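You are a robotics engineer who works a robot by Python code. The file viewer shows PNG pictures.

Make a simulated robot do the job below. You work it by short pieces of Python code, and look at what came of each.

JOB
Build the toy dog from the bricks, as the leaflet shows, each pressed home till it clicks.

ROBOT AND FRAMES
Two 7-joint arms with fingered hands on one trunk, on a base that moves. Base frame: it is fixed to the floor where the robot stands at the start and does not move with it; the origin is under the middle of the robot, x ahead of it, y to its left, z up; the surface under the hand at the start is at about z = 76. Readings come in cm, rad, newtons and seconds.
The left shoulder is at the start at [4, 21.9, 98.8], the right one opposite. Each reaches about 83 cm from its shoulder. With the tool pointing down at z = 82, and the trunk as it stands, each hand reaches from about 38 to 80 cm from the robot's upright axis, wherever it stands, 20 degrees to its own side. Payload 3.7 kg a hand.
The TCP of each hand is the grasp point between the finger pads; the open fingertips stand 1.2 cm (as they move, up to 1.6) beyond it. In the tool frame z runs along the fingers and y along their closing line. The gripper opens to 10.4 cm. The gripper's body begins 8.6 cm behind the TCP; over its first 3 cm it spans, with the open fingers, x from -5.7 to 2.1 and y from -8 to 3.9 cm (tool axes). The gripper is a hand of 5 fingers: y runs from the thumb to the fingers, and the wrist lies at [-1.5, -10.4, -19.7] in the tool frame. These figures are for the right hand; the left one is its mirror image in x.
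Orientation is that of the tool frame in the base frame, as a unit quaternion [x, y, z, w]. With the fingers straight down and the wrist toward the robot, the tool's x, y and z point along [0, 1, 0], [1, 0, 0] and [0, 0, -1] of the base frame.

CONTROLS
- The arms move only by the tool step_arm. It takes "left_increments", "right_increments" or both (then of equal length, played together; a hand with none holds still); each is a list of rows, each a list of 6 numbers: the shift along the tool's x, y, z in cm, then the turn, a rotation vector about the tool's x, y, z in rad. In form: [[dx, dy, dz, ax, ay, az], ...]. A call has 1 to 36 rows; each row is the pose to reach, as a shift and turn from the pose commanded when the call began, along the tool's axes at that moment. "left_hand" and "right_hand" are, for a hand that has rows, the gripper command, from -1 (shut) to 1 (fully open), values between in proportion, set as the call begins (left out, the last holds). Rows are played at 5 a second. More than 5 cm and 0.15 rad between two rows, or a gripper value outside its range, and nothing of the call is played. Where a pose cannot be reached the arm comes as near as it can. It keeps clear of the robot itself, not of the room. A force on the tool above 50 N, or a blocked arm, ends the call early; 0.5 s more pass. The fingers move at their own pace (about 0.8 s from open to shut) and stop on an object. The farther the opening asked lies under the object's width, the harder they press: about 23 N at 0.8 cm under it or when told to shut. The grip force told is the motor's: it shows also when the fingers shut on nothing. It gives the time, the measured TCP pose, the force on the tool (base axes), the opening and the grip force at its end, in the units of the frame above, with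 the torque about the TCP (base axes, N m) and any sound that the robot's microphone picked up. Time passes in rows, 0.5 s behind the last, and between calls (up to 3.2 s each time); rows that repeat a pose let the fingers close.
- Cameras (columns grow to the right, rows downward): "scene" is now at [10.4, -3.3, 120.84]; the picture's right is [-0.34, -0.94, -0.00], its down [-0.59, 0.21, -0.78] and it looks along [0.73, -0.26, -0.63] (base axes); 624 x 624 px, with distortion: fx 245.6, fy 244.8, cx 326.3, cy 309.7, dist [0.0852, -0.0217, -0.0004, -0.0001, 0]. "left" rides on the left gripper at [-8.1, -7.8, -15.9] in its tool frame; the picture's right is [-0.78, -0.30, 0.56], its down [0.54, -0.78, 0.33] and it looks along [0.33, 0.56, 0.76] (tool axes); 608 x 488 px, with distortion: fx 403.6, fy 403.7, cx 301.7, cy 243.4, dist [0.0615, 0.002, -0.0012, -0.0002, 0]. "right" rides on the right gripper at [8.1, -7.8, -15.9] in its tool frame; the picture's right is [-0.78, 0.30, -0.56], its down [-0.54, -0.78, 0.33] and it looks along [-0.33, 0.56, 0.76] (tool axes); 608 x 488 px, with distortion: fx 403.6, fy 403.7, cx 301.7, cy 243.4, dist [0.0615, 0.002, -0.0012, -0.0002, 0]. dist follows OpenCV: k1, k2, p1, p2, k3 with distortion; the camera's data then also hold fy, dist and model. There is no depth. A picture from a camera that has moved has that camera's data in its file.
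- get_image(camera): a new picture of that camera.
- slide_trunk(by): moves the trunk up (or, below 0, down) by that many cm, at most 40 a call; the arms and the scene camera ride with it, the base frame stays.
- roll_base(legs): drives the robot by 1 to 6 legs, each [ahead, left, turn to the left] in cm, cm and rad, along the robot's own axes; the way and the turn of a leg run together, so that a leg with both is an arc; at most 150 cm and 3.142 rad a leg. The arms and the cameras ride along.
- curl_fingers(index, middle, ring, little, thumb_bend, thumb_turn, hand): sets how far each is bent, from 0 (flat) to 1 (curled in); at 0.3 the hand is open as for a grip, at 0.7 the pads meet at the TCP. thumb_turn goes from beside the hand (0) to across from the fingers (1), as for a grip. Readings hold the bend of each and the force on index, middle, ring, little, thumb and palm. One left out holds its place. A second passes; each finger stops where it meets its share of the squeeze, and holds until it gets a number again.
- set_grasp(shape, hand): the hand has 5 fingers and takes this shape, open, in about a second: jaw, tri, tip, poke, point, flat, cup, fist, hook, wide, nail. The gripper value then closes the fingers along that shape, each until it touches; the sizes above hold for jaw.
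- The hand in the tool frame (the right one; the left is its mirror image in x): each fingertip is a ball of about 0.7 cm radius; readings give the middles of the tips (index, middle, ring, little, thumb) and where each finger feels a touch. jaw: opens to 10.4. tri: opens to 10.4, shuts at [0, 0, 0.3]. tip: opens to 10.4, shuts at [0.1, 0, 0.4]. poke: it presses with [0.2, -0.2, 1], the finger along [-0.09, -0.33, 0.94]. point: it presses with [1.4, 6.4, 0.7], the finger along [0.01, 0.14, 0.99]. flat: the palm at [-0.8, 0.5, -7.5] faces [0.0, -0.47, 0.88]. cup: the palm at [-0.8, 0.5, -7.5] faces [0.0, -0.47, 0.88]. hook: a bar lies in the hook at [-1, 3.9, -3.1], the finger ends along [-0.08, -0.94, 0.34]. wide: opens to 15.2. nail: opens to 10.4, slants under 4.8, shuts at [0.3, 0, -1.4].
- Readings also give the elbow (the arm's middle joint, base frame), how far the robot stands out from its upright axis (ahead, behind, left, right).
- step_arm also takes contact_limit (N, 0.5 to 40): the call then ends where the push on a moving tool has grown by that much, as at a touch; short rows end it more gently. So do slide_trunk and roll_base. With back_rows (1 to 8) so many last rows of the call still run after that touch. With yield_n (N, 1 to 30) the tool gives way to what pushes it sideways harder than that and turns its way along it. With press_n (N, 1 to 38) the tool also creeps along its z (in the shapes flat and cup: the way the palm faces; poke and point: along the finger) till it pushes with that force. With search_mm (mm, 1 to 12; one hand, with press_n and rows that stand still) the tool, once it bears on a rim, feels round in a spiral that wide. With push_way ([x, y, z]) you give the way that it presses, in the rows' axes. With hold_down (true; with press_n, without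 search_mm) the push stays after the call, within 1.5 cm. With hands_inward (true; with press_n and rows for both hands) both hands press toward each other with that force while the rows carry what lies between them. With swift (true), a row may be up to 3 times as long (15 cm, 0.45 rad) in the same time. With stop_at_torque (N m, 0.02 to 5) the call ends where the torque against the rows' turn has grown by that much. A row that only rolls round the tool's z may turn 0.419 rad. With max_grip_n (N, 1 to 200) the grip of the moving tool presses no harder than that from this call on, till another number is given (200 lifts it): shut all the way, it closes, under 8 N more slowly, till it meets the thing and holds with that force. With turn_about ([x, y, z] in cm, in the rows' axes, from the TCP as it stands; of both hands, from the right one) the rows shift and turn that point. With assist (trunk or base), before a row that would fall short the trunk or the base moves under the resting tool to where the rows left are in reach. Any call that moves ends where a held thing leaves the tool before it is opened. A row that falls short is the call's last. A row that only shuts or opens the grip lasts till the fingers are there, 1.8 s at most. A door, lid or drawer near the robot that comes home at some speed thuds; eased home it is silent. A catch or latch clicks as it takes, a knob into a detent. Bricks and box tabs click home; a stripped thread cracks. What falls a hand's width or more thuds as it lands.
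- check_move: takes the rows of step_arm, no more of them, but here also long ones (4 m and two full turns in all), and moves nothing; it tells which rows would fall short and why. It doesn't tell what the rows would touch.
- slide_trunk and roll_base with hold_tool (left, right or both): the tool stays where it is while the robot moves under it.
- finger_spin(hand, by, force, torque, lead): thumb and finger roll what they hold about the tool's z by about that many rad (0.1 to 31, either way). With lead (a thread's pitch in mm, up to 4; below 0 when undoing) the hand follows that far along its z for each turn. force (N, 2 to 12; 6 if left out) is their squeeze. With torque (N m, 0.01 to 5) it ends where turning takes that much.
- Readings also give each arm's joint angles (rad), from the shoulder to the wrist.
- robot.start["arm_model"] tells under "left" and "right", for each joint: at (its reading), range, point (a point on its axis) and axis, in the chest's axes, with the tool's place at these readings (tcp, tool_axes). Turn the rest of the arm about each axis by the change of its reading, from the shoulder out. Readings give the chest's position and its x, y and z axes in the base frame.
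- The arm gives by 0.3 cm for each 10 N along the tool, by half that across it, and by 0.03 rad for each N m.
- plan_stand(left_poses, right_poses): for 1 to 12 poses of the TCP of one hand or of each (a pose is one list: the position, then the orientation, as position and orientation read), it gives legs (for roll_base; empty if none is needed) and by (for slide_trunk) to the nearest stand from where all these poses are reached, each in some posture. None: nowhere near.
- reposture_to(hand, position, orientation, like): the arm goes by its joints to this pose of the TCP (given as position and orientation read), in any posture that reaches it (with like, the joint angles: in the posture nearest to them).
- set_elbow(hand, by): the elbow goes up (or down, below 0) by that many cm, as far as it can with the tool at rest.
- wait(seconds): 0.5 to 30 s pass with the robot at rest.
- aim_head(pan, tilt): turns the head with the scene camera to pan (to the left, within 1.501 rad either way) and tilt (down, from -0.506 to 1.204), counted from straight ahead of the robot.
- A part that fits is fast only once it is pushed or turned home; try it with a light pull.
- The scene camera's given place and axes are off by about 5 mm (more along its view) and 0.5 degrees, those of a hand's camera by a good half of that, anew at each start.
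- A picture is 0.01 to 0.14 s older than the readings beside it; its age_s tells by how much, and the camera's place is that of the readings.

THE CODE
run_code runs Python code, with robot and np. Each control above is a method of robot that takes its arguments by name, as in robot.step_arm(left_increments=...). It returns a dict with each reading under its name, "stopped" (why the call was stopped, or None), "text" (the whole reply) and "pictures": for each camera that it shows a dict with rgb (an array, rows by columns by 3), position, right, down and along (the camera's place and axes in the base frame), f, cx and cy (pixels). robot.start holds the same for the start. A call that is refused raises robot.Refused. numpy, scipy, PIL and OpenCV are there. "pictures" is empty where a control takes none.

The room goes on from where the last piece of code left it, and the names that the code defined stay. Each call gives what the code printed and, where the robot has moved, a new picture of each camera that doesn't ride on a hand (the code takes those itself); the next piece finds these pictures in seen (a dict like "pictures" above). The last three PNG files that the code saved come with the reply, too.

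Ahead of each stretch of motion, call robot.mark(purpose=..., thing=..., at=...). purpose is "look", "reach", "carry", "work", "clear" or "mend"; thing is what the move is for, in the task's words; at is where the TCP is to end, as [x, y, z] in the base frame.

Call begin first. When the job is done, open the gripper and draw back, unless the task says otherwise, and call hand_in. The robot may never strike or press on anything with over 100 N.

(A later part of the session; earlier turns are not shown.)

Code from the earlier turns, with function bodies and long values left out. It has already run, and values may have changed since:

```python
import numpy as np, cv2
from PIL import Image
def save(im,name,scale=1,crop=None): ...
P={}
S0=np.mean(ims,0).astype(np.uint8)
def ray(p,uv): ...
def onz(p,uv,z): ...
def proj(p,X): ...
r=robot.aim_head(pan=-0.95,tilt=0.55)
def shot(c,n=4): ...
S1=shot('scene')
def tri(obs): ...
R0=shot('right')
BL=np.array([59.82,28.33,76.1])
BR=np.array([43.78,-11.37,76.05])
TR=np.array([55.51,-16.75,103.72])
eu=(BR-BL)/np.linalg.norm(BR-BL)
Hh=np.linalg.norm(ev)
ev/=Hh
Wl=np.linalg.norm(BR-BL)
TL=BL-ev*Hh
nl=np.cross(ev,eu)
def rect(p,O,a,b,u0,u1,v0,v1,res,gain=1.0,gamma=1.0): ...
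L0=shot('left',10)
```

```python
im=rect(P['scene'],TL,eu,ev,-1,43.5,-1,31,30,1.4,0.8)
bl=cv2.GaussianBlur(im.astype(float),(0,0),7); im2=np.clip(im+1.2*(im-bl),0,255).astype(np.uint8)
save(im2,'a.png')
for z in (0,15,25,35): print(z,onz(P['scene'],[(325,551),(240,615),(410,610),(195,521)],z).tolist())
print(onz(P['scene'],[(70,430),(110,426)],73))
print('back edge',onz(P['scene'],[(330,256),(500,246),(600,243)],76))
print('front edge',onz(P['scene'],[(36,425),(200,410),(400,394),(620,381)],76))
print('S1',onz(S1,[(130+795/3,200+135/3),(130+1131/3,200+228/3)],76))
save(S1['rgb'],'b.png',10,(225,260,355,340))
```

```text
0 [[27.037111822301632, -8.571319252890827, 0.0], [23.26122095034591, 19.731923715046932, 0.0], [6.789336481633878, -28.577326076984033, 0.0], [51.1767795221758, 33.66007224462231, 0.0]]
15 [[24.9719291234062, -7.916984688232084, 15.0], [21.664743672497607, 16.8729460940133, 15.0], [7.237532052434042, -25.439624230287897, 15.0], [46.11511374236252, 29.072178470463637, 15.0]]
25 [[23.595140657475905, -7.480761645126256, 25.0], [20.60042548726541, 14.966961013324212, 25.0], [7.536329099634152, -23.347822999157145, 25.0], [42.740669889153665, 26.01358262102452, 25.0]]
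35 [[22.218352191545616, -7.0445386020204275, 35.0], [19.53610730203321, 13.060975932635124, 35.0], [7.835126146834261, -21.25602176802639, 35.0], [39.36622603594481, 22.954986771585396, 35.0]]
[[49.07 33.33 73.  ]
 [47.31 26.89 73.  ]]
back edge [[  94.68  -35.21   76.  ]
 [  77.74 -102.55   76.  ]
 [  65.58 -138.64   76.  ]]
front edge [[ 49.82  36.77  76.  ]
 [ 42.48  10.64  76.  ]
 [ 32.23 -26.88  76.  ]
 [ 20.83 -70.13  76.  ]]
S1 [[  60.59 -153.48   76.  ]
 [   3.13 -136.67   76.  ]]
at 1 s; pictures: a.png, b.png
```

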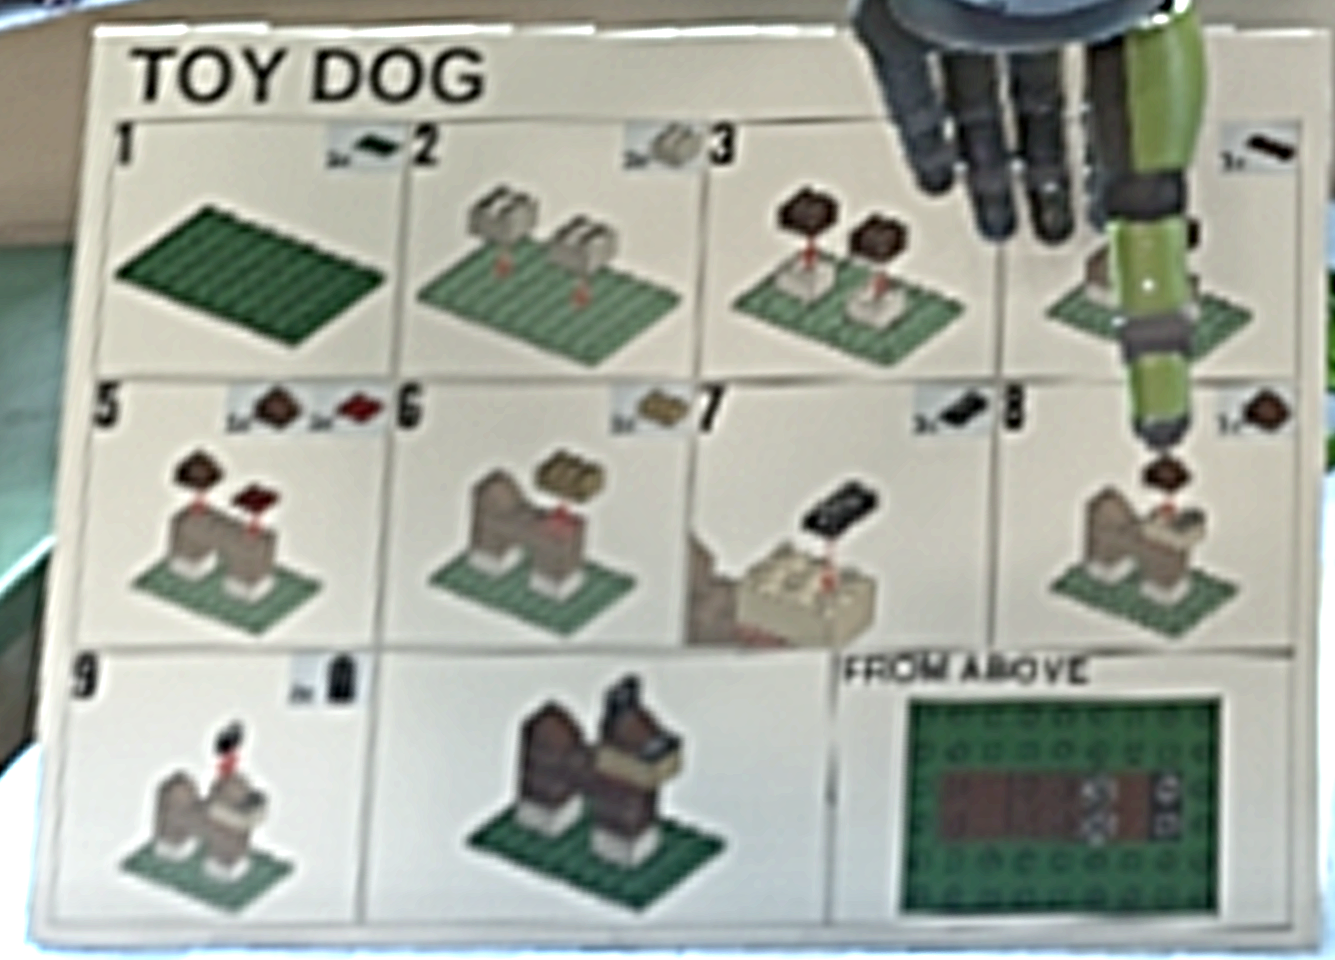

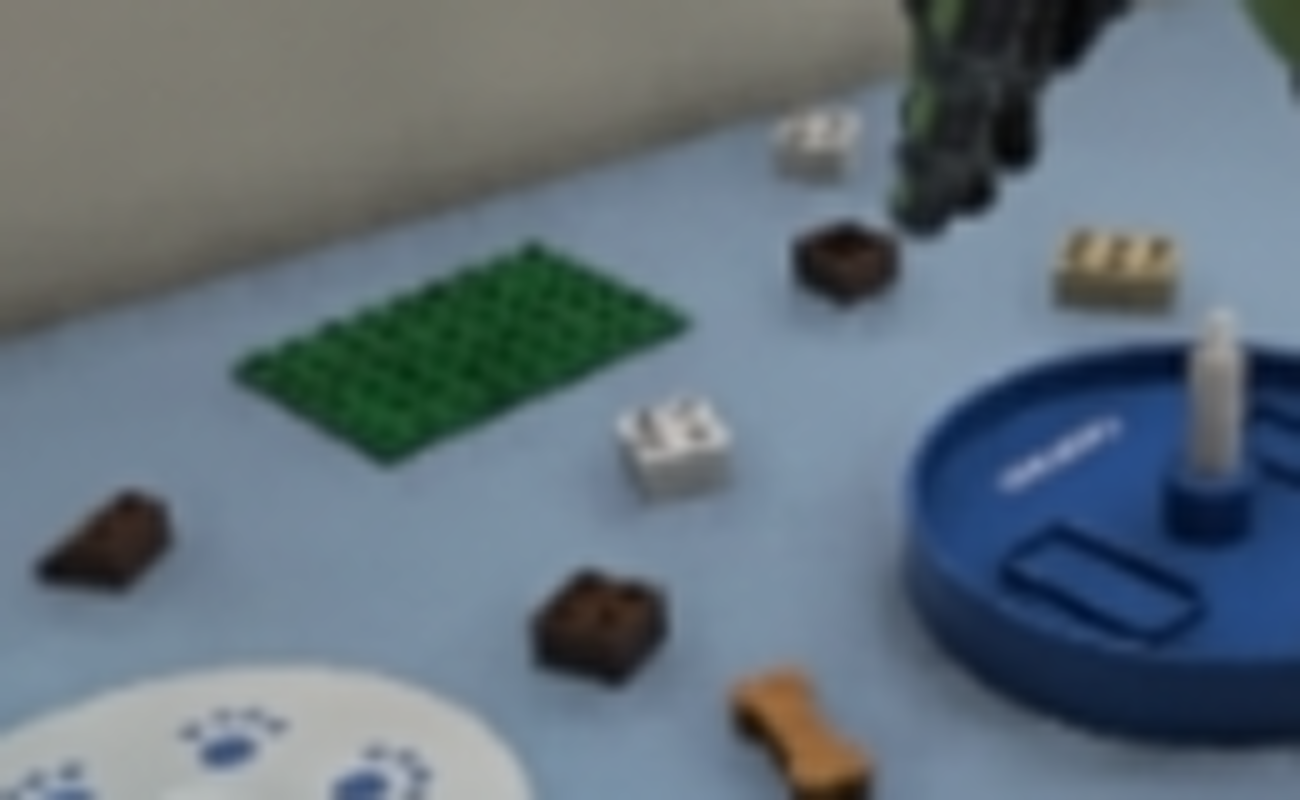

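```python
from scipy.spatial.transform import Rotation as Rot, Slerp
from scipy.optimize import least_squares
AM=robot.start['arm_model']
def fk(h,q,allp=False):
    m=AM[h];R=np.eye(3);t=np.zeros(3);pts=[]
    for i in range(7):
        p=np.array(m['point'][i]);a=np.array(m['axis'][i]);a=a/np.linalg.norm(a)
        pts.append(R@p+t)
        Ri=Rot.from_rotvec(a*(q[i]-m['at'][i])).as_matrix()
        t=R@(p-Ri@p)+t;R=R@Ri
    pos=R@np.array(m['tcp'])+t; Rt=R@np.array(m['tool_axes']).T
    return (pos,Rt,pts) if allp else (pos,Rt)
def Rz(a): return Rot.from_rotvec([0,0,a]).as_matrix()
def Rx(a): return Rot.from_rotvec([a,0,0]).as_matrix()
def Ry(a): return Rot.from_rotvec([0,a,0]).as_matrix()
RD=np.array([[0,1,0],[1,0,0],[0,0,-1.]]).T
def down(yaw): return Rz(yaw)@RD
def ik(h,pos,R,stand,q0=None,tries=1):
    # stand: x,y,heading,chest z
    Rb=Rz(stand[2]);pc=Rb.T@(np.array(pos)-np.array([stand[0],stand[1],stand[3]]));Rc=Rb.T@R
    rg=np.array(AM[h]['range']);lo=rg[:,0]+.05;hi=rg[:,1]-.05
    q0=np.array(AM[h]['at'] if q0 is None else q0);best=None
    for k in range(tries):
        qi=np.clip(q0+(0 if k==0 else np.random.randn(7)*0.7),lo+.01,hi-.01)
        def f(q):
            p,Rq=fk(h,q);return np.r_[p-pc,20*Rot.from_matrix(Rq@Rc.T).as_rotvec(),0.05*(q-q0)]
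        s=least_squares(f,qi,bounds=(lo,hi),max_nfev=60)
        e=np.linalg.norm(s.fun[:6])
        if best is None or e<best[0]-0.02: best=(e,s.x)
        if e<0.05:break
    return best
nT=np.array([0.9651,-0.2617,0]);lT=np.array([0.2617,0.9651,0]);thT=-0.2648
def ds(d,s,z=0): return nT*d+lT*s+np.array([0,0,z])
def tods(p): return np.array([p@nT,p@lT,p[2]])
T={'plate':(88.6,-43.3,77.5,0.147),'plateTop':(88.6,-43.3,90,0.147),'w1':(94.1,-64.2,77.5,0),'b1':(84,-58.5,77.5,0),'tan':(76.5,-66.6,77.5,-0.6),'slope':(82.6,-26.8,77.5,0),'bp':(90,-10,77,0),'red':(49.7,-17.2,77,0),'long':(47.3,-31.7,77.5,0.15),'round':(43.3,-18.3,77.5,0)}
for d0,s0,zc in [(17,-38,98.7),(17,-38,110),(20,-38,105)]:
    st=list(ds(d0,s0)[:2])+[thT,zc];print(d0,s0,zc)
    for k,(d,s,z,yw) in T.items():
        o=[]
        for h in ('left','right'):
            e,q=ik(h,ds(d,s,z),down(thT+yw),st,tries=2);o.append('%s e=%.1f q=%s'%(h[0],e,np.round(q,1)))
        print('  ',k,*o)
```

```text
17 -38 98.7
   plate l e=1.6 q=[ 1.5 -0.4 -1.6  0.2 -2.1  1.  -2.3] r e=0.0 q=[ 1.3 -0.  -0.6  0.7  0.4 -1.2  0.3]
   plateTop l e=2.2 q=[ 1.8 -0.4 -1.6  0.2 -1.9  1.2 -2.4] r e=0.0 q=[ 1.5 -0.1 -0.5  0.5  0.4 -1.4  0.2]
   w1 l e=13.9 q=[ 1.5 -0.4 -1.6  0.5 -2.3  0.7 -2. ] r e=1.4 q=[ 1.5  0.1 -0.7  0.1  0.8 -0.9 -0.1]
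   b1 l e=5.3 q=[ 1.5 -0.4 -1.6  0.6 -2.2  1.  -2. ] r e=0.0 q=[ 1.   0.3 -0.5  1.2  0.5 -1.4  0.3]
   tan l e=4.9 q=[ 1.5 -0.4 -1.6  0.7 -2.   0.8 -2.5] r e=0.0 q=[ 0.9  0.5 -0.6  1.6  0.3 -1.8  1. ]
   slope l e=0.0 q=[ 1.7  0.4 -1.8  1.2 -2.   1.  -2.1] r e=0.0 q=[ 1.4 -0.4 -1.   0.5  0.5 -1.2  0.8]
   bp l e=0.0 q=[ 1.5  0.4 -1.6  0.6 -1.7  0.9 -2.9] r e=12.4 q=[ 1.5 -0.4 -1.6  0.6  0.8 -0.8  1.2]
   red l e=4.1 q=[ 2.4  0.9 -2.5  2.5 -2.   1.  -1.6] r e=0.5 q=[ 1.5 -0.4 -1.6  1.7  0.9 -1.8  1.9]
   long l e=1.2 q=[ 2.3  0.1 -2.2  2.5 -1.9  1.2 -0.6] r e=0.0 q=[ 1.4  0.1 -1.5  2.3  0.8 -2.   1.9]
   round l e=8.4 q=[ 2.4  0.8 -2.5  2.5 -1.8  1.  -1.6] r e=1.8 q=[ 1.5 -0.4 -1.6  1.9  0.9 -1.9  2.1]
17 -38 110
   plate l e=2.7 q=[ 1.3 -0.4 -1.6  0.2 -2.2  0.8 -2.2] r e=0.0 q=[ 1.2 -0.1 -0.6  0.4  0.3 -0.9  0.2]
   plateTop l e=1.6 q=[ 1.6 -0.4 -1.6  0.2 -2.   1.  -2.3] r e=0.0 q=[ 1.3 -0.  -0.7  0.7  0.5 -1.2  0.3]
   w1 l e=15.3 q=[ 1.3 -0.4 -1.6  0.4 -2.5  0.6 -1.9] r e=2.4 q=[ 1.3  0.1 -0.8  0.1  0.9 -0.7 -0. ]
   b1 l e=6.3 q=[ 1.3 -0.4 -1.6  0.5 -2.4  0.8 -2. ] r e=0.0 q=[ 0.9  0.3 -0.5  1.1  0.4 -1.2  0.3]
   tan l e=5.8 q=[ 1.3 -0.4 -1.6  0.7 -2.3  0.7 -2.5] r e=0.0 q=[ 0.7  0.4 -0.5  1.5  0.2 -1.5  0.9]
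   slope l e=0.0 q=[ 1.5  0.3 -1.9  1.1 -2.1  0.8 -2. ] r e=0.6 q=[ 1.3 -0.4 -1.6  0.4  0.9 -0.9  1. ]
   bp l e=0.2 q=[ 1.4  0.3 -1.7  0.5 -1.6  0.7 -3. ] r e=13.7 q=[ 1.3 -0.4 -1.6  0.5  0.6 -0.7  1.3]
   red l e=1.4 q=[ 1.8  0.9 -2.5  2.5 -2.8  1.2 -1.2] r e=0.0 q=[ 0.7 -0.4 -1.4  1.5  0.1 -1.9  1.5]
   long l e=0.0 q=[ 1.4  0.3 -2.1  2.4 -2.5  1.8 -0.8] r e=0.0 q=[ 0.7  0.1 -1.4  2.2  0.1 -2.   1.3]
   round l e=6.1 q=[ 1.8  0.8 -2.5  2.5 -2.7  1.1 -1.1] r e=0.4 q=[ 1.  -0.4 -1.7  1.7  0.4 -2.   1.9]
20 -38 105
   plate l e=0.1 q=[ 1.4 -0.4 -1.6  0.2 -2.1  1.  -2.2] r e=0.0 q=[ 1.1 -0.  -0.6  0.9  0.3 -1.2  0.3]
   plateTop l e=0.0 q=[ 1.7 -0.3 -1.7  0.3 -1.8  1.2 -2.3] r e=0.0 q=[ 1.4  0.1 -0.9  0.9  0.7 -1.4  0.5]
   w1 l e=12.7 q=[ 1.4 -0.4 -1.6  0.5 -2.4  0.7 -2. ] r e=0.0 q=[ 1.3  0.2 -0.4  0.4  0.5 -1.  -0. ]
   b1 l e=4.3 q=[ 1.4 -0.4 -1.6  0.6 -2.3  1.  -2. ] r e=0.0 q=[ 0.9  0.3 -0.5  1.3  0.4 -1.4  0.4]
   tan l e=4.1 q=[ 1.4 -0.4 -1.6  0.8 -2.2  0.8 -2.4] r e=0.0 q=[ 0.7  0.5 -0.5  1.7  0.2 -1.7  0.9]
   slope l e=0.0 q=[ 1.6  0.4 -1.9  1.4 -2.1  1.  -1.9] r e=0.0 q=[ 1.1 -0.3 -0.7  0.8  0.1 -1.3  0.8]
   bp l e=0.0 q=[ 1.5  0.6 -1.7  0.9 -1.8  0.8 -2.7] r e=11.4 q=[ 1.4 -0.4 -1.6  0.6  0.7 -0.8  1.2]
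   red l e=5.4 q=[ 2.1  0.9 -2.5  2.5 -2.4  1.  -1.4] r e=0.8 q=[ 1.1 -0.4 -1.6  1.7  0.5 -2.   1.8]
   long l e=1.7 q=[ 2.3 -0.3 -2.3  2.5 -2.   1.1 -0.2] r e=0.0 q=[ 1.3  0.  -1.7  2.3  0.6 -2.   2. ]
   round l e=9.9 q=[ 2.1  0.8 -2.5  2.5 -2.1  1.  -1.4] r e=2.3 q=[ 1.2 -0.4 -1.7  1.9  0.7 -2.   2.1]
at 1 s; pictures: none, as the robot has not moved
```

```python
ST={'r':r}
def upd(r):
    ST['r']=r;return r
def read(): return upd(robot.get_image(camera='scene')) if False else ST['r']
def cur(h):
    r=ST['r'];return np.array(r[h+'_position'],float),Rot.from_quat(r[h+'_orientation']).as_matrix()
def brief(r,hs=('left','right')):
    print('t',r['time'],'stopped:',r['stopped'])
    for h in hs:
        print(' ',h,np.array(r[h+'_position']),'q',r[h+'_orientation'],'F',r[h+'_wrist_force'],'w',r[h+'_gripper_width'],'gf',r[h+'_gripper_force'],'ff',r[h+'_finger forces'])
        print('     J',r[h+'_joint angles'],'elbow',r[h+'_elbow'])
    known=set(robot.start.keys())
    for k in r:
        if k not in known and not k.startswith('arm_'): print('  +',k,':',r[k])
def path(poses,vmax=4.0,wmax=0.13,rnd=4.0,n=None,ease=True):
    # poses: list of (pos,R); corners rounded; returns list of (pos,R)
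    Pn=np.array([p for p,_ in poses],float);Rs=Rot.from_matrix([R for _,R in poses])
    ang=[(Rs[i].inv()*Rs[i+1]).magnitude() for i in range(len(poses)-1)]
    c=np.maximum(np.linalg.norm(np.diff(Pn,axis=0),axis=1)/vmax,np.array(ang)/wmax)+1e-6
    s=np.r_[0,np.cumsum(c)];sl=Slerp(s,Rs);tot=s[-1]
    u=np.linspace(0,tot,600);D=np.stack([np.interp(u,s,Pn[:,k]) for k in range(3)],1)
    for i in range(1,len(poses)-1):
        l0=np.linalg.norm(Pn[i]-Pn[i-1]);l1=np.linalg.norm(Pn[i+1]-Pn[i])
        if l0<1e-3 or l1<1e-3: continue
        f0=min(rnd/l0,.45);f1=min(rnd/l1,.45)
        a=s[i]-f0*c[i-1];b=s[i]+f1*c[i];m=(u>a)&(u<b);t=((u[m]-a)/(b-a))[:,None]
        A=Pn[i]+(Pn[i-1]-Pn[i])*f0;B=Pn[i]+(Pn[i+1]-Pn[i])*f1
        D[m]=(1-t)**2*A+2*t*(1-t)*Pn[i]+t**2*B
    if n is None: n=max(2,int(np.ceil(tot+(1.6 if ease else 0))))
    w=np.ones(n)
    if ease and n>=4: w[0]=.55;w[-1]=.3;w[-2]=.7
    elif ease and n==3: w[-1]=.5
    ts=np.cumsum(w)/w.sum()*tot;ts[-1]=tot
    return [(np.array([np.interp(t,u,D[:,k]) for k in range(3)]),sl(min(t,tot)).as_matrix()) for t in ts]
def torows(h,pp,ref=None):
    p0,R0=cur(h) if ref is None else ref
    return [list(map(float,np.r_[R0.T@(p-p0),Rot.from_matrix(R0.T@R).as_rotvec()])) for p,R in pp]
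def plan(h,wps,**k): return torows(h,path([cur(h)]+wps,**k))
def chk(h,wps,**k):
    rows=plan(h,wps,**k);c=robot.check_move(**{h+'_increments':rows});print(len(rows),'rows:',c['text']);return c
def go(h,wps,grip=None,vmax=4.0,wmax=0.13,rnd=4.0,n=None,quiet=False,**kw):
    rows=plan(h,wps,vmax=vmax,wmax=wmax,rnd=rnd,n=n)
    a={h+'_increments':rows}
    if grip is not None:a[h+'_hand']=grip
    r=upd(robot.step_arm(**a,**kw))
    if not quiet: brief(r,(h,))
    return r
def campose(h,p,R):
    sx=1 if h=='right' else -1
    c=dict(P[h]);p0=np.array(robot.start[h+'_position']);R0=Rot.from_quat(robot.start[h+'_orientation']).as_matrix()
    for k in('right','down','along'):c[k]=R@R0.T@P[h][k]
    c['position']=p+R@R0.T@(P[h]['position']-p0);return c
print(onz(P['scene'],[(u,623) for u in (100,200,260,320,380)],74))
cs=[TL,TL+eu*Wl,BR,BL,TL+eu*21+ev*15]
for pos,yaw in [((33,20,99),0),((36,22,102),0.2),((36,20,104),0.0),((38,24,100),0.3)]:
    c=campose('left',np.array(pos,float),down(yaw));print(pos,yaw,proj(c,cs).round().tolist())
    c=chk('left',[(np.array([40,-3,100.]),down(0)),(np.array(pos,float),down(yaw))])
```

```text
[[20.28 20.63 74.  ]
 [16.38  9.94 74.  ]
 [14.01  3.54 74.  ]
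 [11.65 -2.89 74.  ]
 [ 9.35 -9.33 74.  ]]
(33, 20, 99) 0 [[120.0, -45.0], [993.0, -1030.0], [767.0, 54.0], [292.0, 205.0], [400.0, 7.0]]
11 rows: every row is in reach
left fingertips at the last pose, as now bent (base frame): [[38.8, 19.4, 98.7], [38.9, 21.1, 98.6], [39.0, 22.8, 99.0], [38.6, 24.3, 100.9], [27.1, 20.0, 98.8]]
(36, 22, 102) 0.2 [[222.0, -81.0], [2711.0, -2193.0], [976.0, 130.0], [350.0, 197.0], [520.0, 16.0]]
11 rows: every row is in reach
left fingertips at the last pose, as now bent (base frame): [[41.7, 22.6, 101.7], [41.5, 24.3, 101.6], [41.3, 26.0, 102.0], [40.7, 27.4, 103.9], [30.2, 20.9, 101.8]]
(36, 20, 104) 0.0 [[170.0, 16.0], [960.0, -657.0], [784.0, 117.0], [318.0, 235.0], [434.0, 66.0]]
10 rows: every row is in reach
left fingertips at the last pose, as now bent (base frame): [[41.7, 19.5, 103.7], [41.8, 21.2, 103.6], [41.9, 22.9, 104.0], [41.6, 24.4, 105.9], [30.0, 20.0, 103.8]]
(38, 24, 100) 0.3 [[257.0, -148.0], [44537.0, -35724.0], [1233.0, 164.0], [375.0, 187.0], [608.0, -12.0]]
11 rows: every row is in reach
left fingertips at the last pose, as now bent (base frame): [[43.7, 25.2, 99.7], [43.3, 26.8, 99.6], [42.8, 28.5, 100.0], [42.1, 29.8, 101.9], [32.3, 22.3, 99.8]]
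at 1 s; pictures: scene
```

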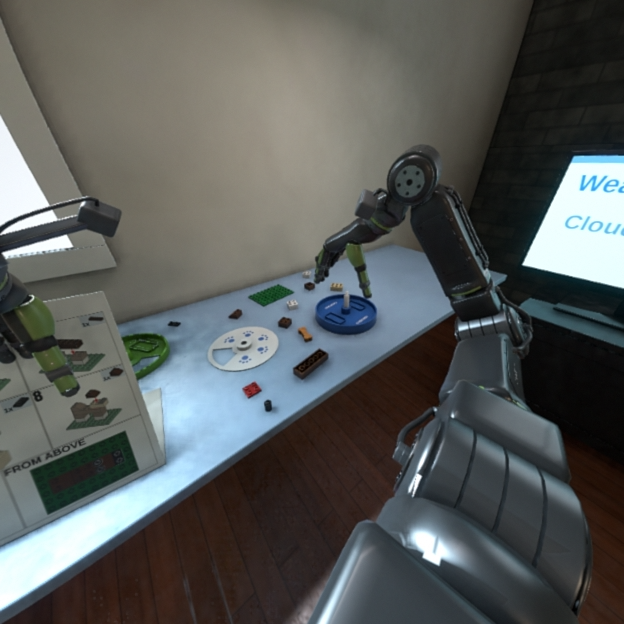

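```python
robot.mark(purpose='clear',thing='leaflet',at=[38,19,108])
r=go('left',[(np.array([41,-2,103.]),down(0)),(np.array([38,19,108.]),down(0.0))])
L1=shot('left',8)
save(L1['rgb'],'a.png',2)
save(rect(L1,TL,eu,ev,-1,36,1,31,38,1.3,0.75),'b.png')
```

```text
t 3.8 stopped: None
  left [ 37.89  19.05 108.04] q [0.707, 0.708, 0.0, 0.001] F [-0.9, 0.6, -0.7] w 10.39 gf 0.0 ff [0.0, 0.0, 0.0, 0.0, 0.0, 0.0]
     J [2.248, 0.878, -1.304, 1.967, -1.44, 1.827, -2.032] elbow [20.71, 45.35, 112.99]
  + left joints allow a turn about the tool's z of : [0.873, -1.92]
at 4 s; pictures: scene, a.png, b.png
```

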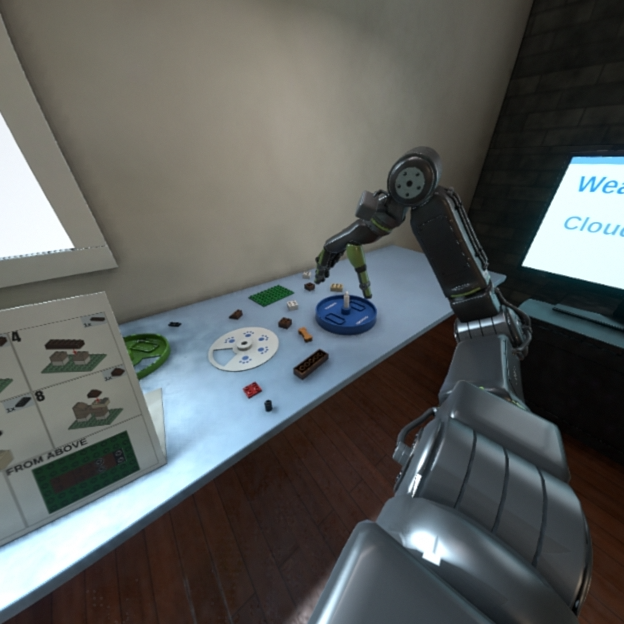

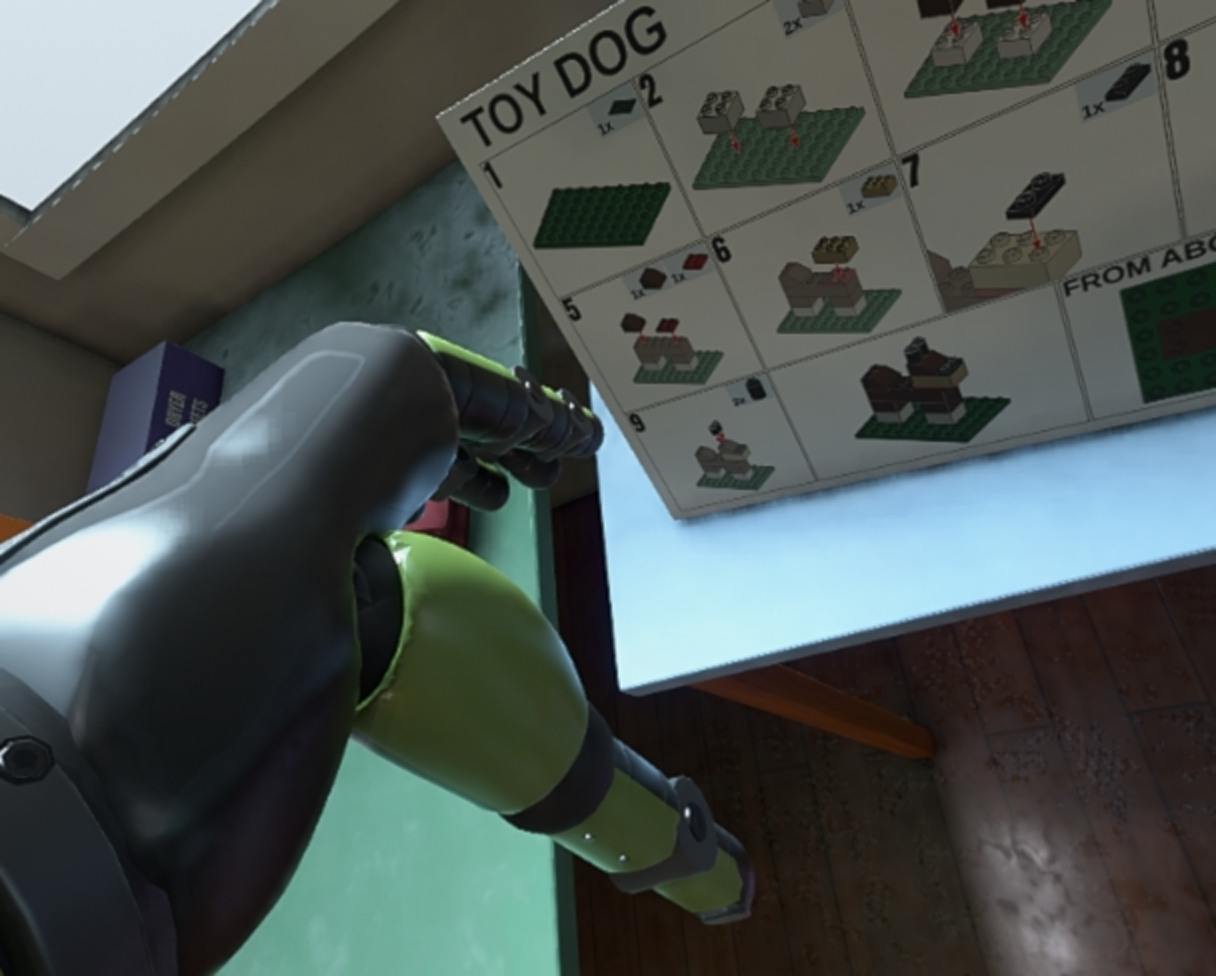

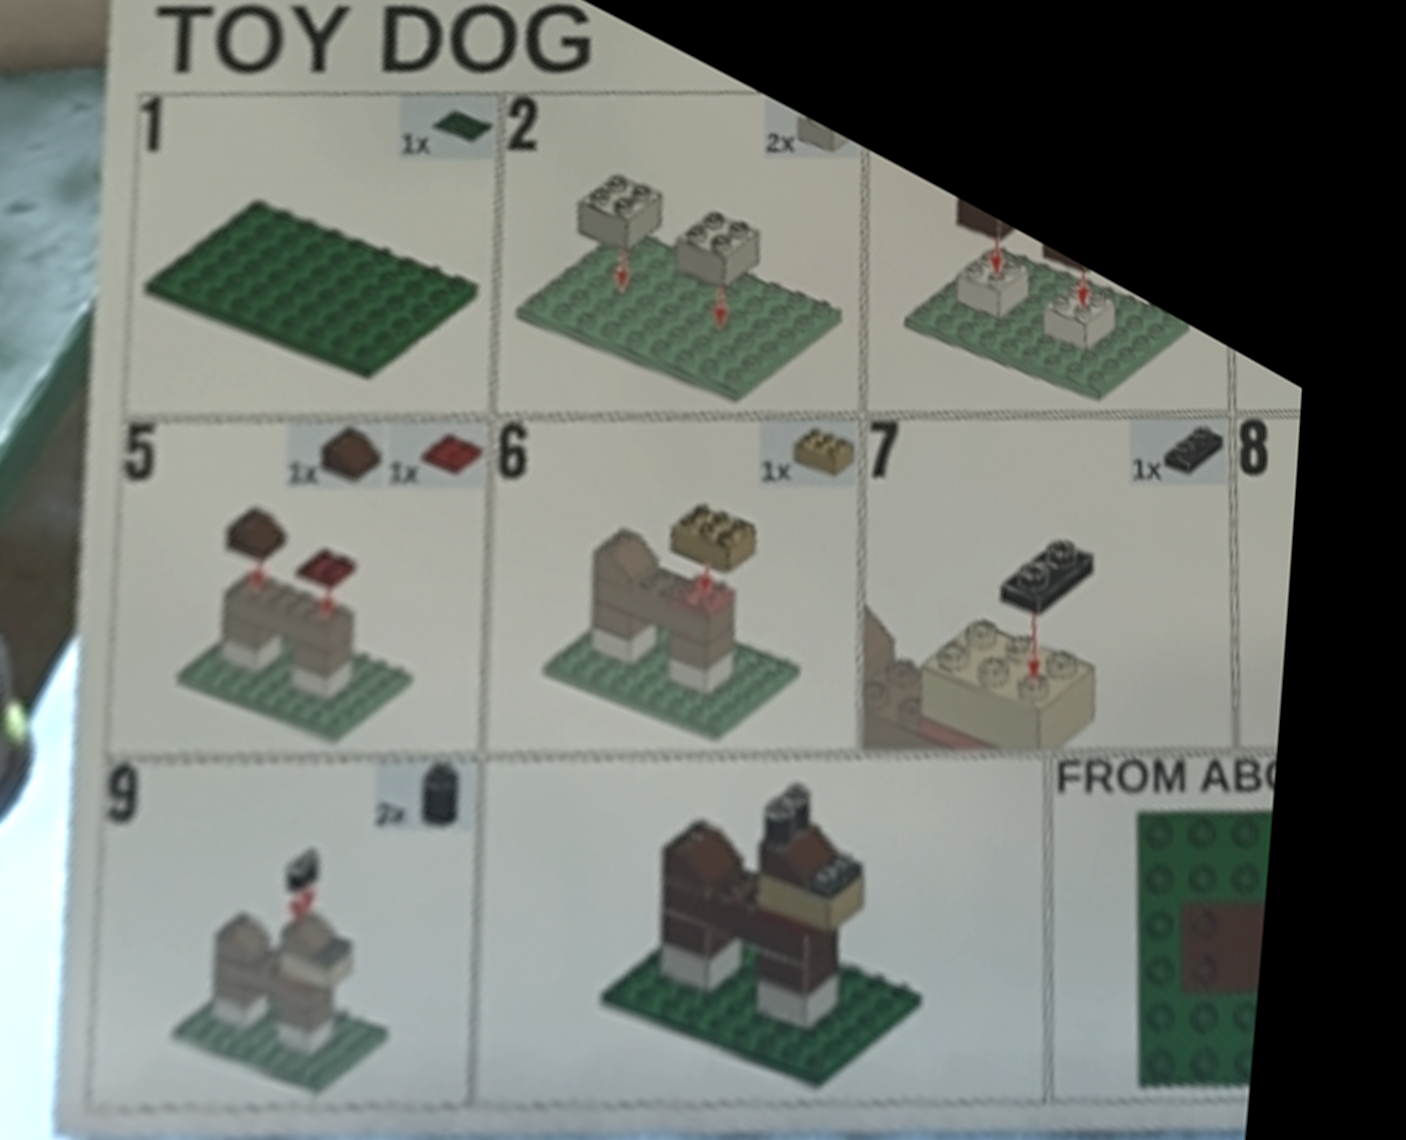

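```python
def leg_to(x,y,th):
    x0,y0,t0=ST['r']['robot x, y, heading'];dt=th-t0
    v=Rz(-t0-dt/2)@np.array([x-x0,y-y0,0]);k=1 if abs(dt)<1e-6 else (dt/2)/np.sin(dt/2)
    return [float(v[0]*k),float(v[1]*k),float(dt)]
tg=ds(16,-43);lg=leg_to(tg[0],tg[1],thT);print(lg)
robot.mark(purpose='reach',thing='white brick',at=[61.5,-63,78])
r=upd(robot.roll_base(legs=[lg]));brief(r);print(r['robot x, y, heading'],tods(np.r_[r['robot x, y, heading'][:2],0]))
r=upd(robot.aim_head(pan=0.0,tilt=0.65))
S2=shot('scene',6)
save(S2['rgb'],'a.png',3,(40,190,540,460))
```

```text
[9.961382434807536, -44.854690026721194, -0.2638]
t 6.8 stopped: None
  left [ 45.61 -38.38 108.01] q [0.798, 0.603, 0.0, 0.002] F [-0.5, -0.7, -0.3] w 10.39 gf 0.0 ff [0.0, 0.0, 0.0, 0.0, 0.0, 0.0]
     J [2.246, 0.878, -1.304, 1.969, -1.442, 1.827, -2.032] elbow [35.87, -8.53, 112.78]
  right [  21.96 -100.37   99.02] q [0.798, 0.603, 0.0, -0.001] F [0.2, 0.6, 0.2] w 10.34 gf 0.0 ff [0.1, 0.1, 0.1, 0.1, 0.0, 0.1]
     J [0.098, 1.388, 0.855, 1.946, 1.531, -1.906, 0.248] elbow [-4.97, -99.61, 94.9]
[3.66, -46.72, -0.278] [ 15.76 -44.13   0.  ]
at 8 s; pictures: scene, a.png
```

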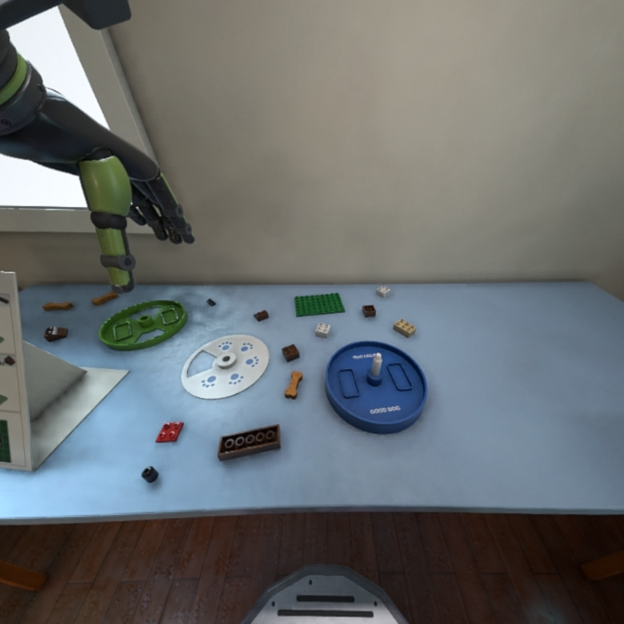

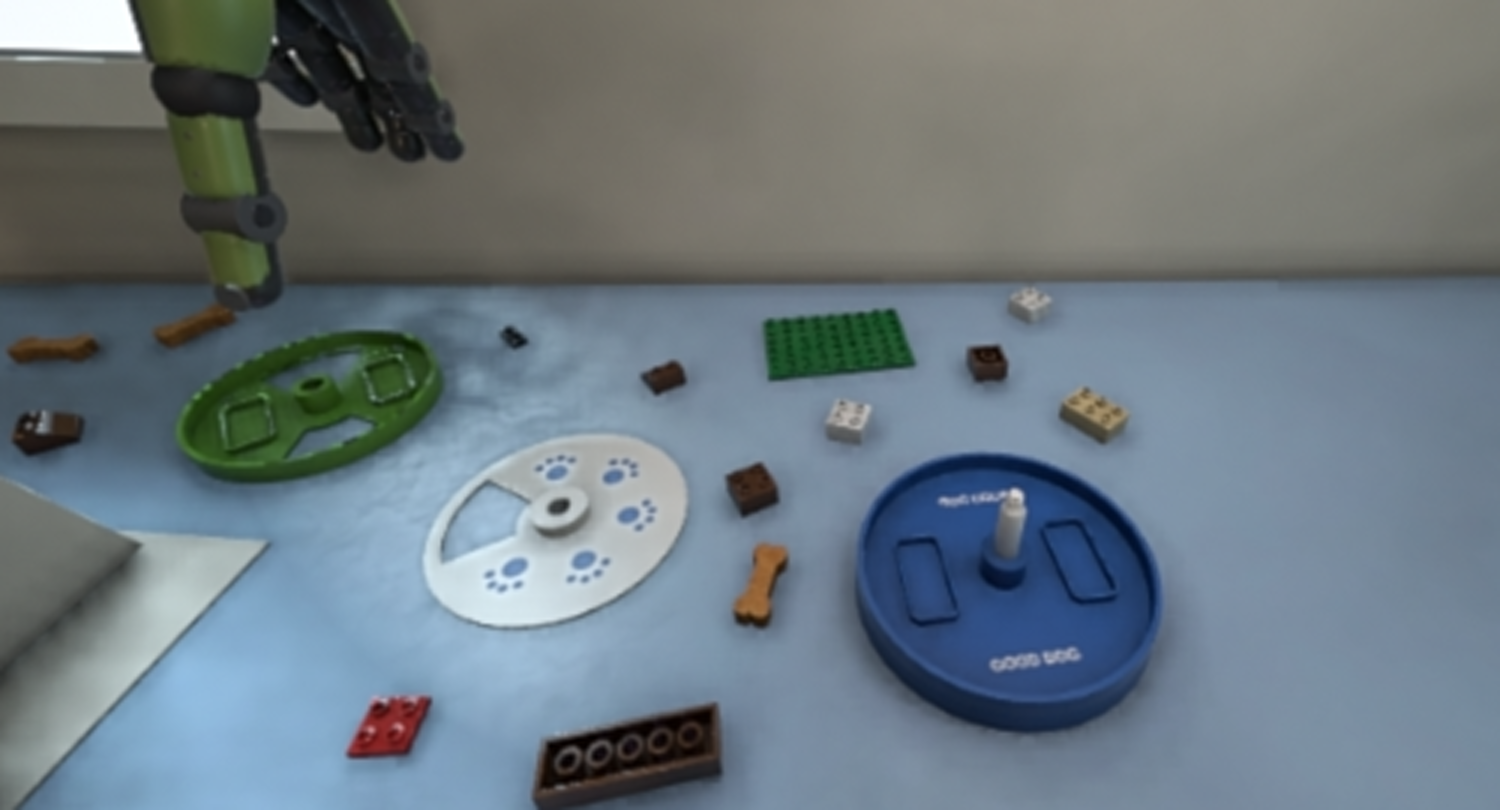

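```python
L2=shot('left',6)
save(L2['rgb'],'a.png',2)
save(S2['rgb'],'b.png',6,(0,260,230,400))
print({k:v for k,v in S2.items() if k!='rgb'})
for k,v in {'slope2':(56,333),'slope1':(261,315.5),'bp':(211,302),'b1':(369,311),'w1':(383,291),'w2':(323,330),'b2':(290,352),'tan':(404,328),'long':(250,441),'red':(170,432),'round':(150,474),'green':(143,323),'bone2':(104,298),'bone3':(58,306),'standcorner':(129,370)}.items():
    X=onz(S2,v,77)[0];print(k,X,tods(X))
for k,v in {'back':(320,284),'front':(320,505)}.items():
    X=onz(S2,v,76)[0];print(k,X,tods(X))
```

```text
{'position': array([ 14.32, -49.56, 121.19]), 'right': array([-0.27, -0.96, -0.  ]), 'down': array([-0.58,  0.17, -0.8 ]), 'along': array([ 0.77, -0.22, -0.61]), 'f': 245.6, 'cx': 326.3, 'cy': 309.7, 'fy': 244.8, 'dist': array([ 0.09, -0.02, -0.  , -0.  ,  0.  ]), 'model': 'radial', 'age_s': 0.015}
slope2 [79.42  2.15 77.  ] [76.08 22.86 77.  ]
slope1 [ 72.7  -46.62  77.  ] [ 82.36 -25.97  77.  ]
bp [ 83.59 -32.65  77.  ] [89.22 -9.64 77.  ]
b1 [ 66.16 -77.29  77.  ] [ 84.08 -57.28  77.  ]
w1 [ 74.9  -86.06  77.  ] [ 94.81 -63.46  77.  ]
w2 [ 61.79 -62.07  77.  ] [ 75.88 -43.73  77.  ]
b2 [ 56.34 -52.33  77.  ] [ 68.07 -35.76  77.  ]
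tan [ 56.66 -83.21  77.  ] [ 76.46 -65.48  77.  ]
long [ 37.89 -42.6   77.  ] [ 47.72 -31.2   77.  ]
red [ 43.6  -29.41  77.  ] [ 49.77 -16.97  77.  ]
round [ 37.46 -27.99  77.  ] [ 43.48 -17.21  77.  ]
green [ 77.99 -16.52  77.  ] [79.59  4.47 77.  ]
bone2 [94.15 -2.63 77.  ] [91.55 22.1  77.  ]
bone3 [92.79  7.56 77.  ] [87.57 31.57 77.  ]
standcorner [ 61.08 -18.25  77.  ] [63.72 -1.63 77.  ]
back [ 86.52 -67.7   76.  ] [101.22 -42.69  76.  ]
front [ 26.47 -52.01  76.  ] [ 39.15 -43.27  76.  ]
at 8 s; pictures: a.png, b.png
```

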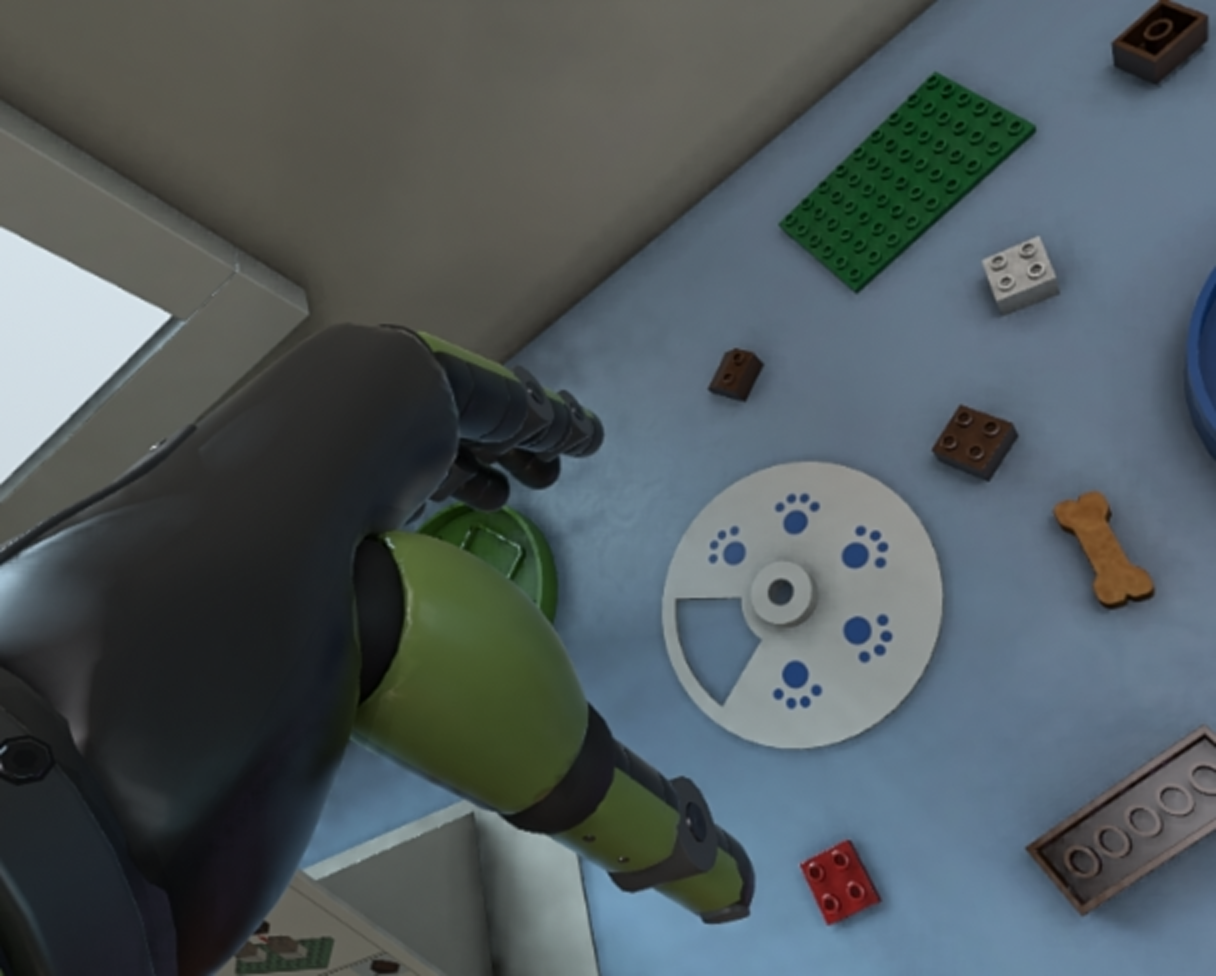

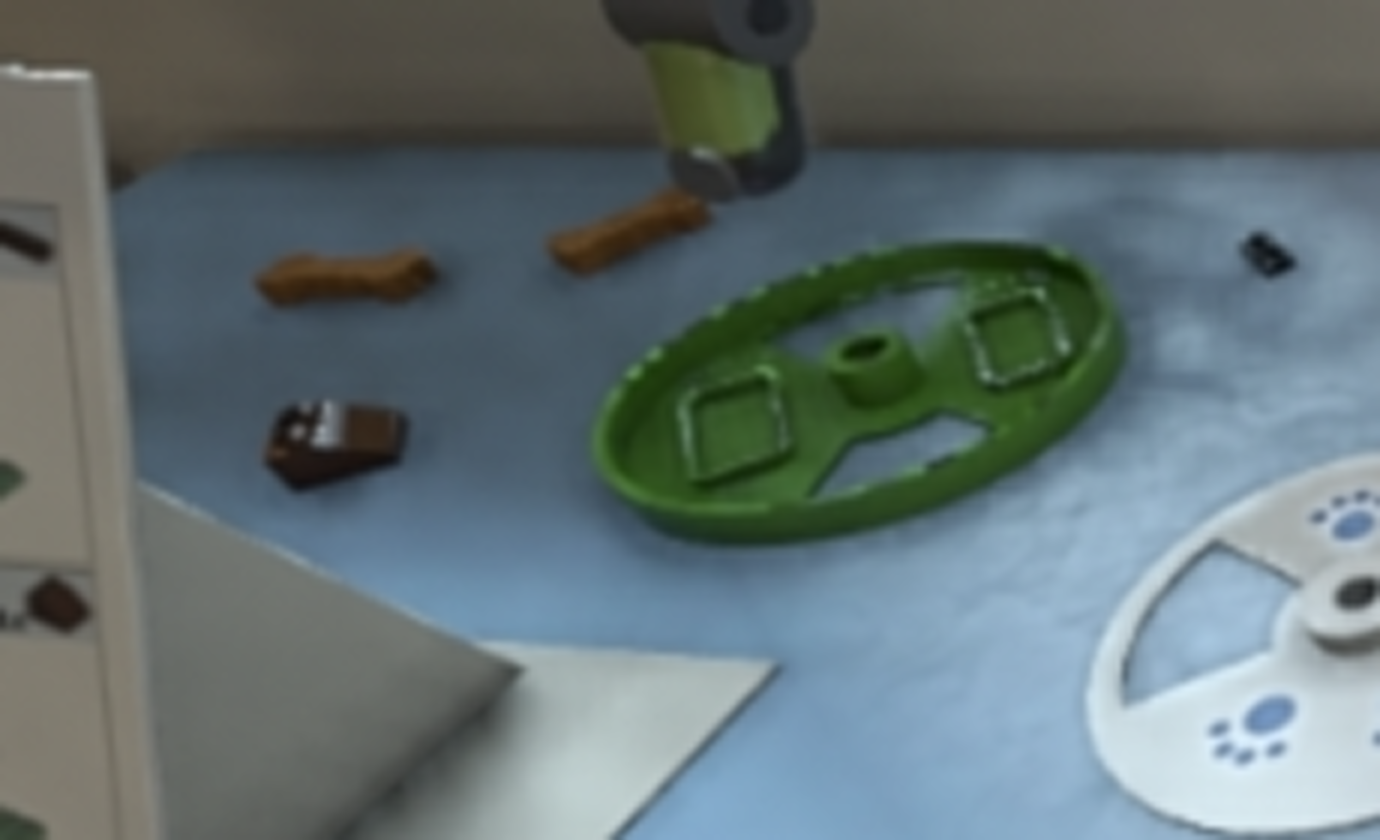

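```python
import time
from scipy import ndimage as ndi
PT=1.6;HB=1.92;HP=0.64;SR=0.48;SH=0.36;SI=0.30
def mk(kind,nx=2,ny=2,h=HB,gap=0.02):
    # local frame: origin at the middle of the underside, z up; slope descends toward +x
    a=nx*PT/2-gap;b=ny*PT/2-gap;E=[];pl=[];studs=[]
    if kind=='slope':
        lip=0.34;prof=[(-a,0),(a,0),(a,lip),(0,h),(-a,h)];studs=[(-.8,-.8),(-.8,.8)]
    elif kind=='round': prof=None;studs=[(0,0)]
    else:
        prof=[(-a,0),(a,0),(a,h),(-a,h)];studs=[((i-(nx-1)/2)*PT,(j-(ny-1)/2)*PT) for i in range(nx) for j in range(ny)]
    pts=[];tan=[];tag=[]
    def seg(A,B,t):
        A=np.array(A,float);B=np.array(B,float);L=np.linalg.norm(B-A);n=max(2,int(L/0.15))
        for s in (np.arange(n)+.5)/n: pts.append(A+(B-A)*s);tan.append((B-A)/L);tag.append(t)
    def circ(c,r,z,t,n=16):
        for k in np.arange(n)*2*np.pi/n: pts.append(np.array([c[0]+r*np.cos(k),c[1]+r*np.sin(k),z]));tan.append(np.array([-np.sin(k),np.cos(k),0]));tag.append(t)
    if prof:
        for i,(x,z) in enumerate(prof):
            x2,z2=prof[(i+1)%len(prof)]
            seg((x,-b,z),(x,b,z),0)
            for y in(-b,b): seg((x,y,z),(x2,y,z2),0)
            nn=np.array([z2-z,0,-(x2-x)],float);nn/=np.linalg.norm(nn);pl.append(np.r_[nn,nn@[x,0,z]])
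        pl+= [[0,1,0,b],[0,-1,0,b]]
    else:
        circ((0,0),a,0,0,32);circ((0,0),a,h,0,32)
        for k in np.arange(24)*np.pi/12: pl.append([np.cos(k),np.sin(k),0,a])
        pl+=[[0,0,1,h],[0,0,-1,0]]
    for c in studs: circ(c,SR,h+SH,1);circ(c,SI,h+SH,2,12)
    if kind=='under':
        w=0.26
        for s in(-1,1): seg((-a+w,s*(b-w),0),(a-w,s*(b-w),0),3);seg((s*(a-w),-b+w,0),(s*(a-w),b-w,0),3)
        for i in range(nx-1): circ(((i-(nx-2)/2)*PT,0),0.65,0,3,20);circ(((i-(nx-2)/2)*PT,0),0.48,0,3,16)
    return dict(p=np.array(pts),t=np.array(tan),tag=np.array(tag),pl=np.array(pl,float),h=h,a=a,b=b,kind=kind,studs=studs)
def blocked(m,T,C,X,eps=0.03):
    # does the convex body m at pose T hide points X from C?
    Cl=T[1].T@(C-T[0]);Xl=(X-T[0])@T[1];N=m['pl'][:,:3];d=m['pl'][:,3]-eps
    num=d-N@Cl;den=(Xl-Cl)@N.T
    with np.errstate(divide='ignore',invalid='ignore'): t=num/den
    t0=np.where(den<0,t,-1e9).max(1);t1=np.where(den>0,t,1e9).min(1)
    return (t0<t1)&(t0<1)&(t1>0)
def mpts(m,T,p,others=(),tags=None):
    X=m['p']@T[1].T+T[0];v=~blocked(m,T,p['position'],X)
    for mo,To in others: v&=~blocked(mo,To,p['position'],X)
    if tags is not None: v&=np.isin(m['tag'],tags)
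    uv=proj(p,X);H,W=p['rgb'].shape[:2];v&=(uv[:,0]>2)&(uv[:,0]<W-3)&(uv[:,1]>2)&(uv[:,1]<H-3)&((X-p['position'])@p['along']>1)
    if 'mask' in p:
        iu=np.clip(uv.round().astype(int),0,[W-1,H-1]);v&=~p['mask'][iu[:,1],iu[:,0]]
    return v
def grads(p,sig):
    key='g%.2f'%sig
    if key not in p:
        I=np.sqrt(p['rgb'].astype(float)/255+0.01)
        p[key]=[np.stack([ndi.gaussian_filter(I[...,c],sig,order=o) for c in range(3)],-1) for o in((0,1),(1,0))]
    return p[key]
def escore(m,T,p,v,sig):
    X=m['p'][v]@T[1].T+T[0];uv=proj(p,X);t=proj(p,X+0.02*m['t'][v]@T[1].T)-uv;t/=np.linalg.norm(t,axis=1,keepdims=True)+1e-9
    gx,gy=grads(p,sig);co=[uv[:,1],uv[:,0]]
    g=np.stack([-t[:,1]*ndi.map_coordinates(gx[...,c],co,order=1)+t[:,0]*ndi.map_coordinates(gy[...,c],co,order=1) for c in range(3)],1)
    return np.sqrt(np.linalg.norm(g,axis=1)*sig+0.003).sum()
from scipy.optimize import minimize
def fit(m,T,views,dof='xyw',sigs=(2.0,1.2,0.8),others=(),tags=None,step=0.12,axes=None,prior=None):
    # dof: x y z shifts along axes (base by default), u v w turns about them
    A=np.eye(3) if axes is None else axes;T00=T
    for sig in sigs:
        vs=[mpts(m,T,p,others,tags) for p in views];T0=T;c0=T0[0]+T0[1]@[0,0,m['h']/2];sc=1/max(m['a'],m['b'],1.0)
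        def mkT(x):
            d=np.zeros(6)
            for k,c in zip(x,dof): d['xyzuvw'.index(c)]=k
            dR=Rot.from_rotvec(A@d[3:]*sc).as_matrix()
            return (c0+A@d[:3]+dR@(T0[0]-c0),dR@T0[1])
        f=lambda x:-sum(escore(m,mkT(x),p,v,sig) for p,v in zip(views,vs) if v.sum()>0)+(0 if prior is None else prior(mkT(x)))
        n=len(dof);s=minimize(f,np.zeros(n),method='Nelder-Mead',options=dict(initial_simplex=np.vstack([np.zeros(n),np.eye(n)*step*sig/1.2]),xatol=2e-3,fatol=1e-3,maxfev=900))
        T=mkT(s.x)
    return T,-s.fun/max(1,sum(v.sum() for v in vs))
def over(p,items,name=None,scale=None,pad=1.0,gamma=0.7,both=True,box=None):
    uv=np.vstack([proj(p,m['p']@T[1].T+T[0]) for m,T in items]);H,W=p['rgb'].shape[:2]
    lo=uv.min(0);hi=uv.max(0);mg=max(10,pad*0.25*(hi-lo).max())
    x0,y0=np.maximum(lo-mg,0).astype(int);x1,y1=np.minimum(hi+mg,[W,H]).astype(int)
    if box:x0,y0,x1,y1=box
    scale=scale or max(1,min(12,int(700/max(x1-x0,y1-y0))))
    im=cv2.resize((((p['rgb'][y0:y1,x0:x1]/255.)**gamma)*255).astype(np.uint8),None,fx=scale,fy=scale,interpolation=cv2.INTER_CUBIC);raw=im.copy()
    cols=[(255,255,0),(255,0,255),(0,255,255),(255,128,0)]
    for i,(m,T) in enumerate(items):
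        v=mpts(m,T,p,[it for j,it in enumerate(items) if j!=i])
        if v.sum()==0: continue
        for u in proj(p,m['p'][v]@T[1].T+T[0]): cv2.circle(im,(int(round((u[0]-x0+.5)*scale-.5)),int(round((u[1]-y0+.5)*scale-.5))),1,cols[i%4],-1)
    out=np.hstack([raw,im]) if both else im
    if name: Image.fromarray(out).save(name);print(name,'box',x0,y0,x1,y1,'scale',scale)
    return out
def yawof(R): return float(np.arctan2(R[1,0],R[0,0]))
def show(T): return '%s yaw %.3f tilt %s'%(np.round(T[0],2),yawof(T[1]),np.round(T[1][:2,2],3))
cr=[(780/2-.5,225/2-.5),(856/2-.5,290/2-.5),(1036/2-.5,127/2-.5),(936/2-.5,72/2-.5)]
for z in(76,76.3,76.6):
    X=onz(L2,cr,z);print(z,X.mean(0),np.linalg.norm(X-np.roll(X,1,0),axis=1))
MB=mk('brick',9,6,0.32)
X=onz(L2,cr,76.3);e=(X[2]-X[1]+X[3]-X[0]);TB=(X.mean(0)-[0,0,.32],Rz(np.arctan2(e[1],e[0])))
TB,sc=fit(MB,TB,[L2],'xyzw');print(show(TB),sc)
over(L2,[(MB,TB)],'a.png',scale=5,pad=.3);
```

```text
76 [ 74.84 -63.82  76.  ] [14.31  9.48 14.22  9.61]
76.3 [ 74.6 -63.7  76.3] [14.22  9.42 14.13  9.55]
76.6 [ 74.35 -63.57  76.6 ] [14.13  9.36 14.04  9.49]
[ 74.55 -63.6   75.9 ] yaw -1.677 tilt [0. 0.] 0.2189367378612623
a.png box 378 26 528 157 scale 5
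at 8 s; pictures: a.png
```

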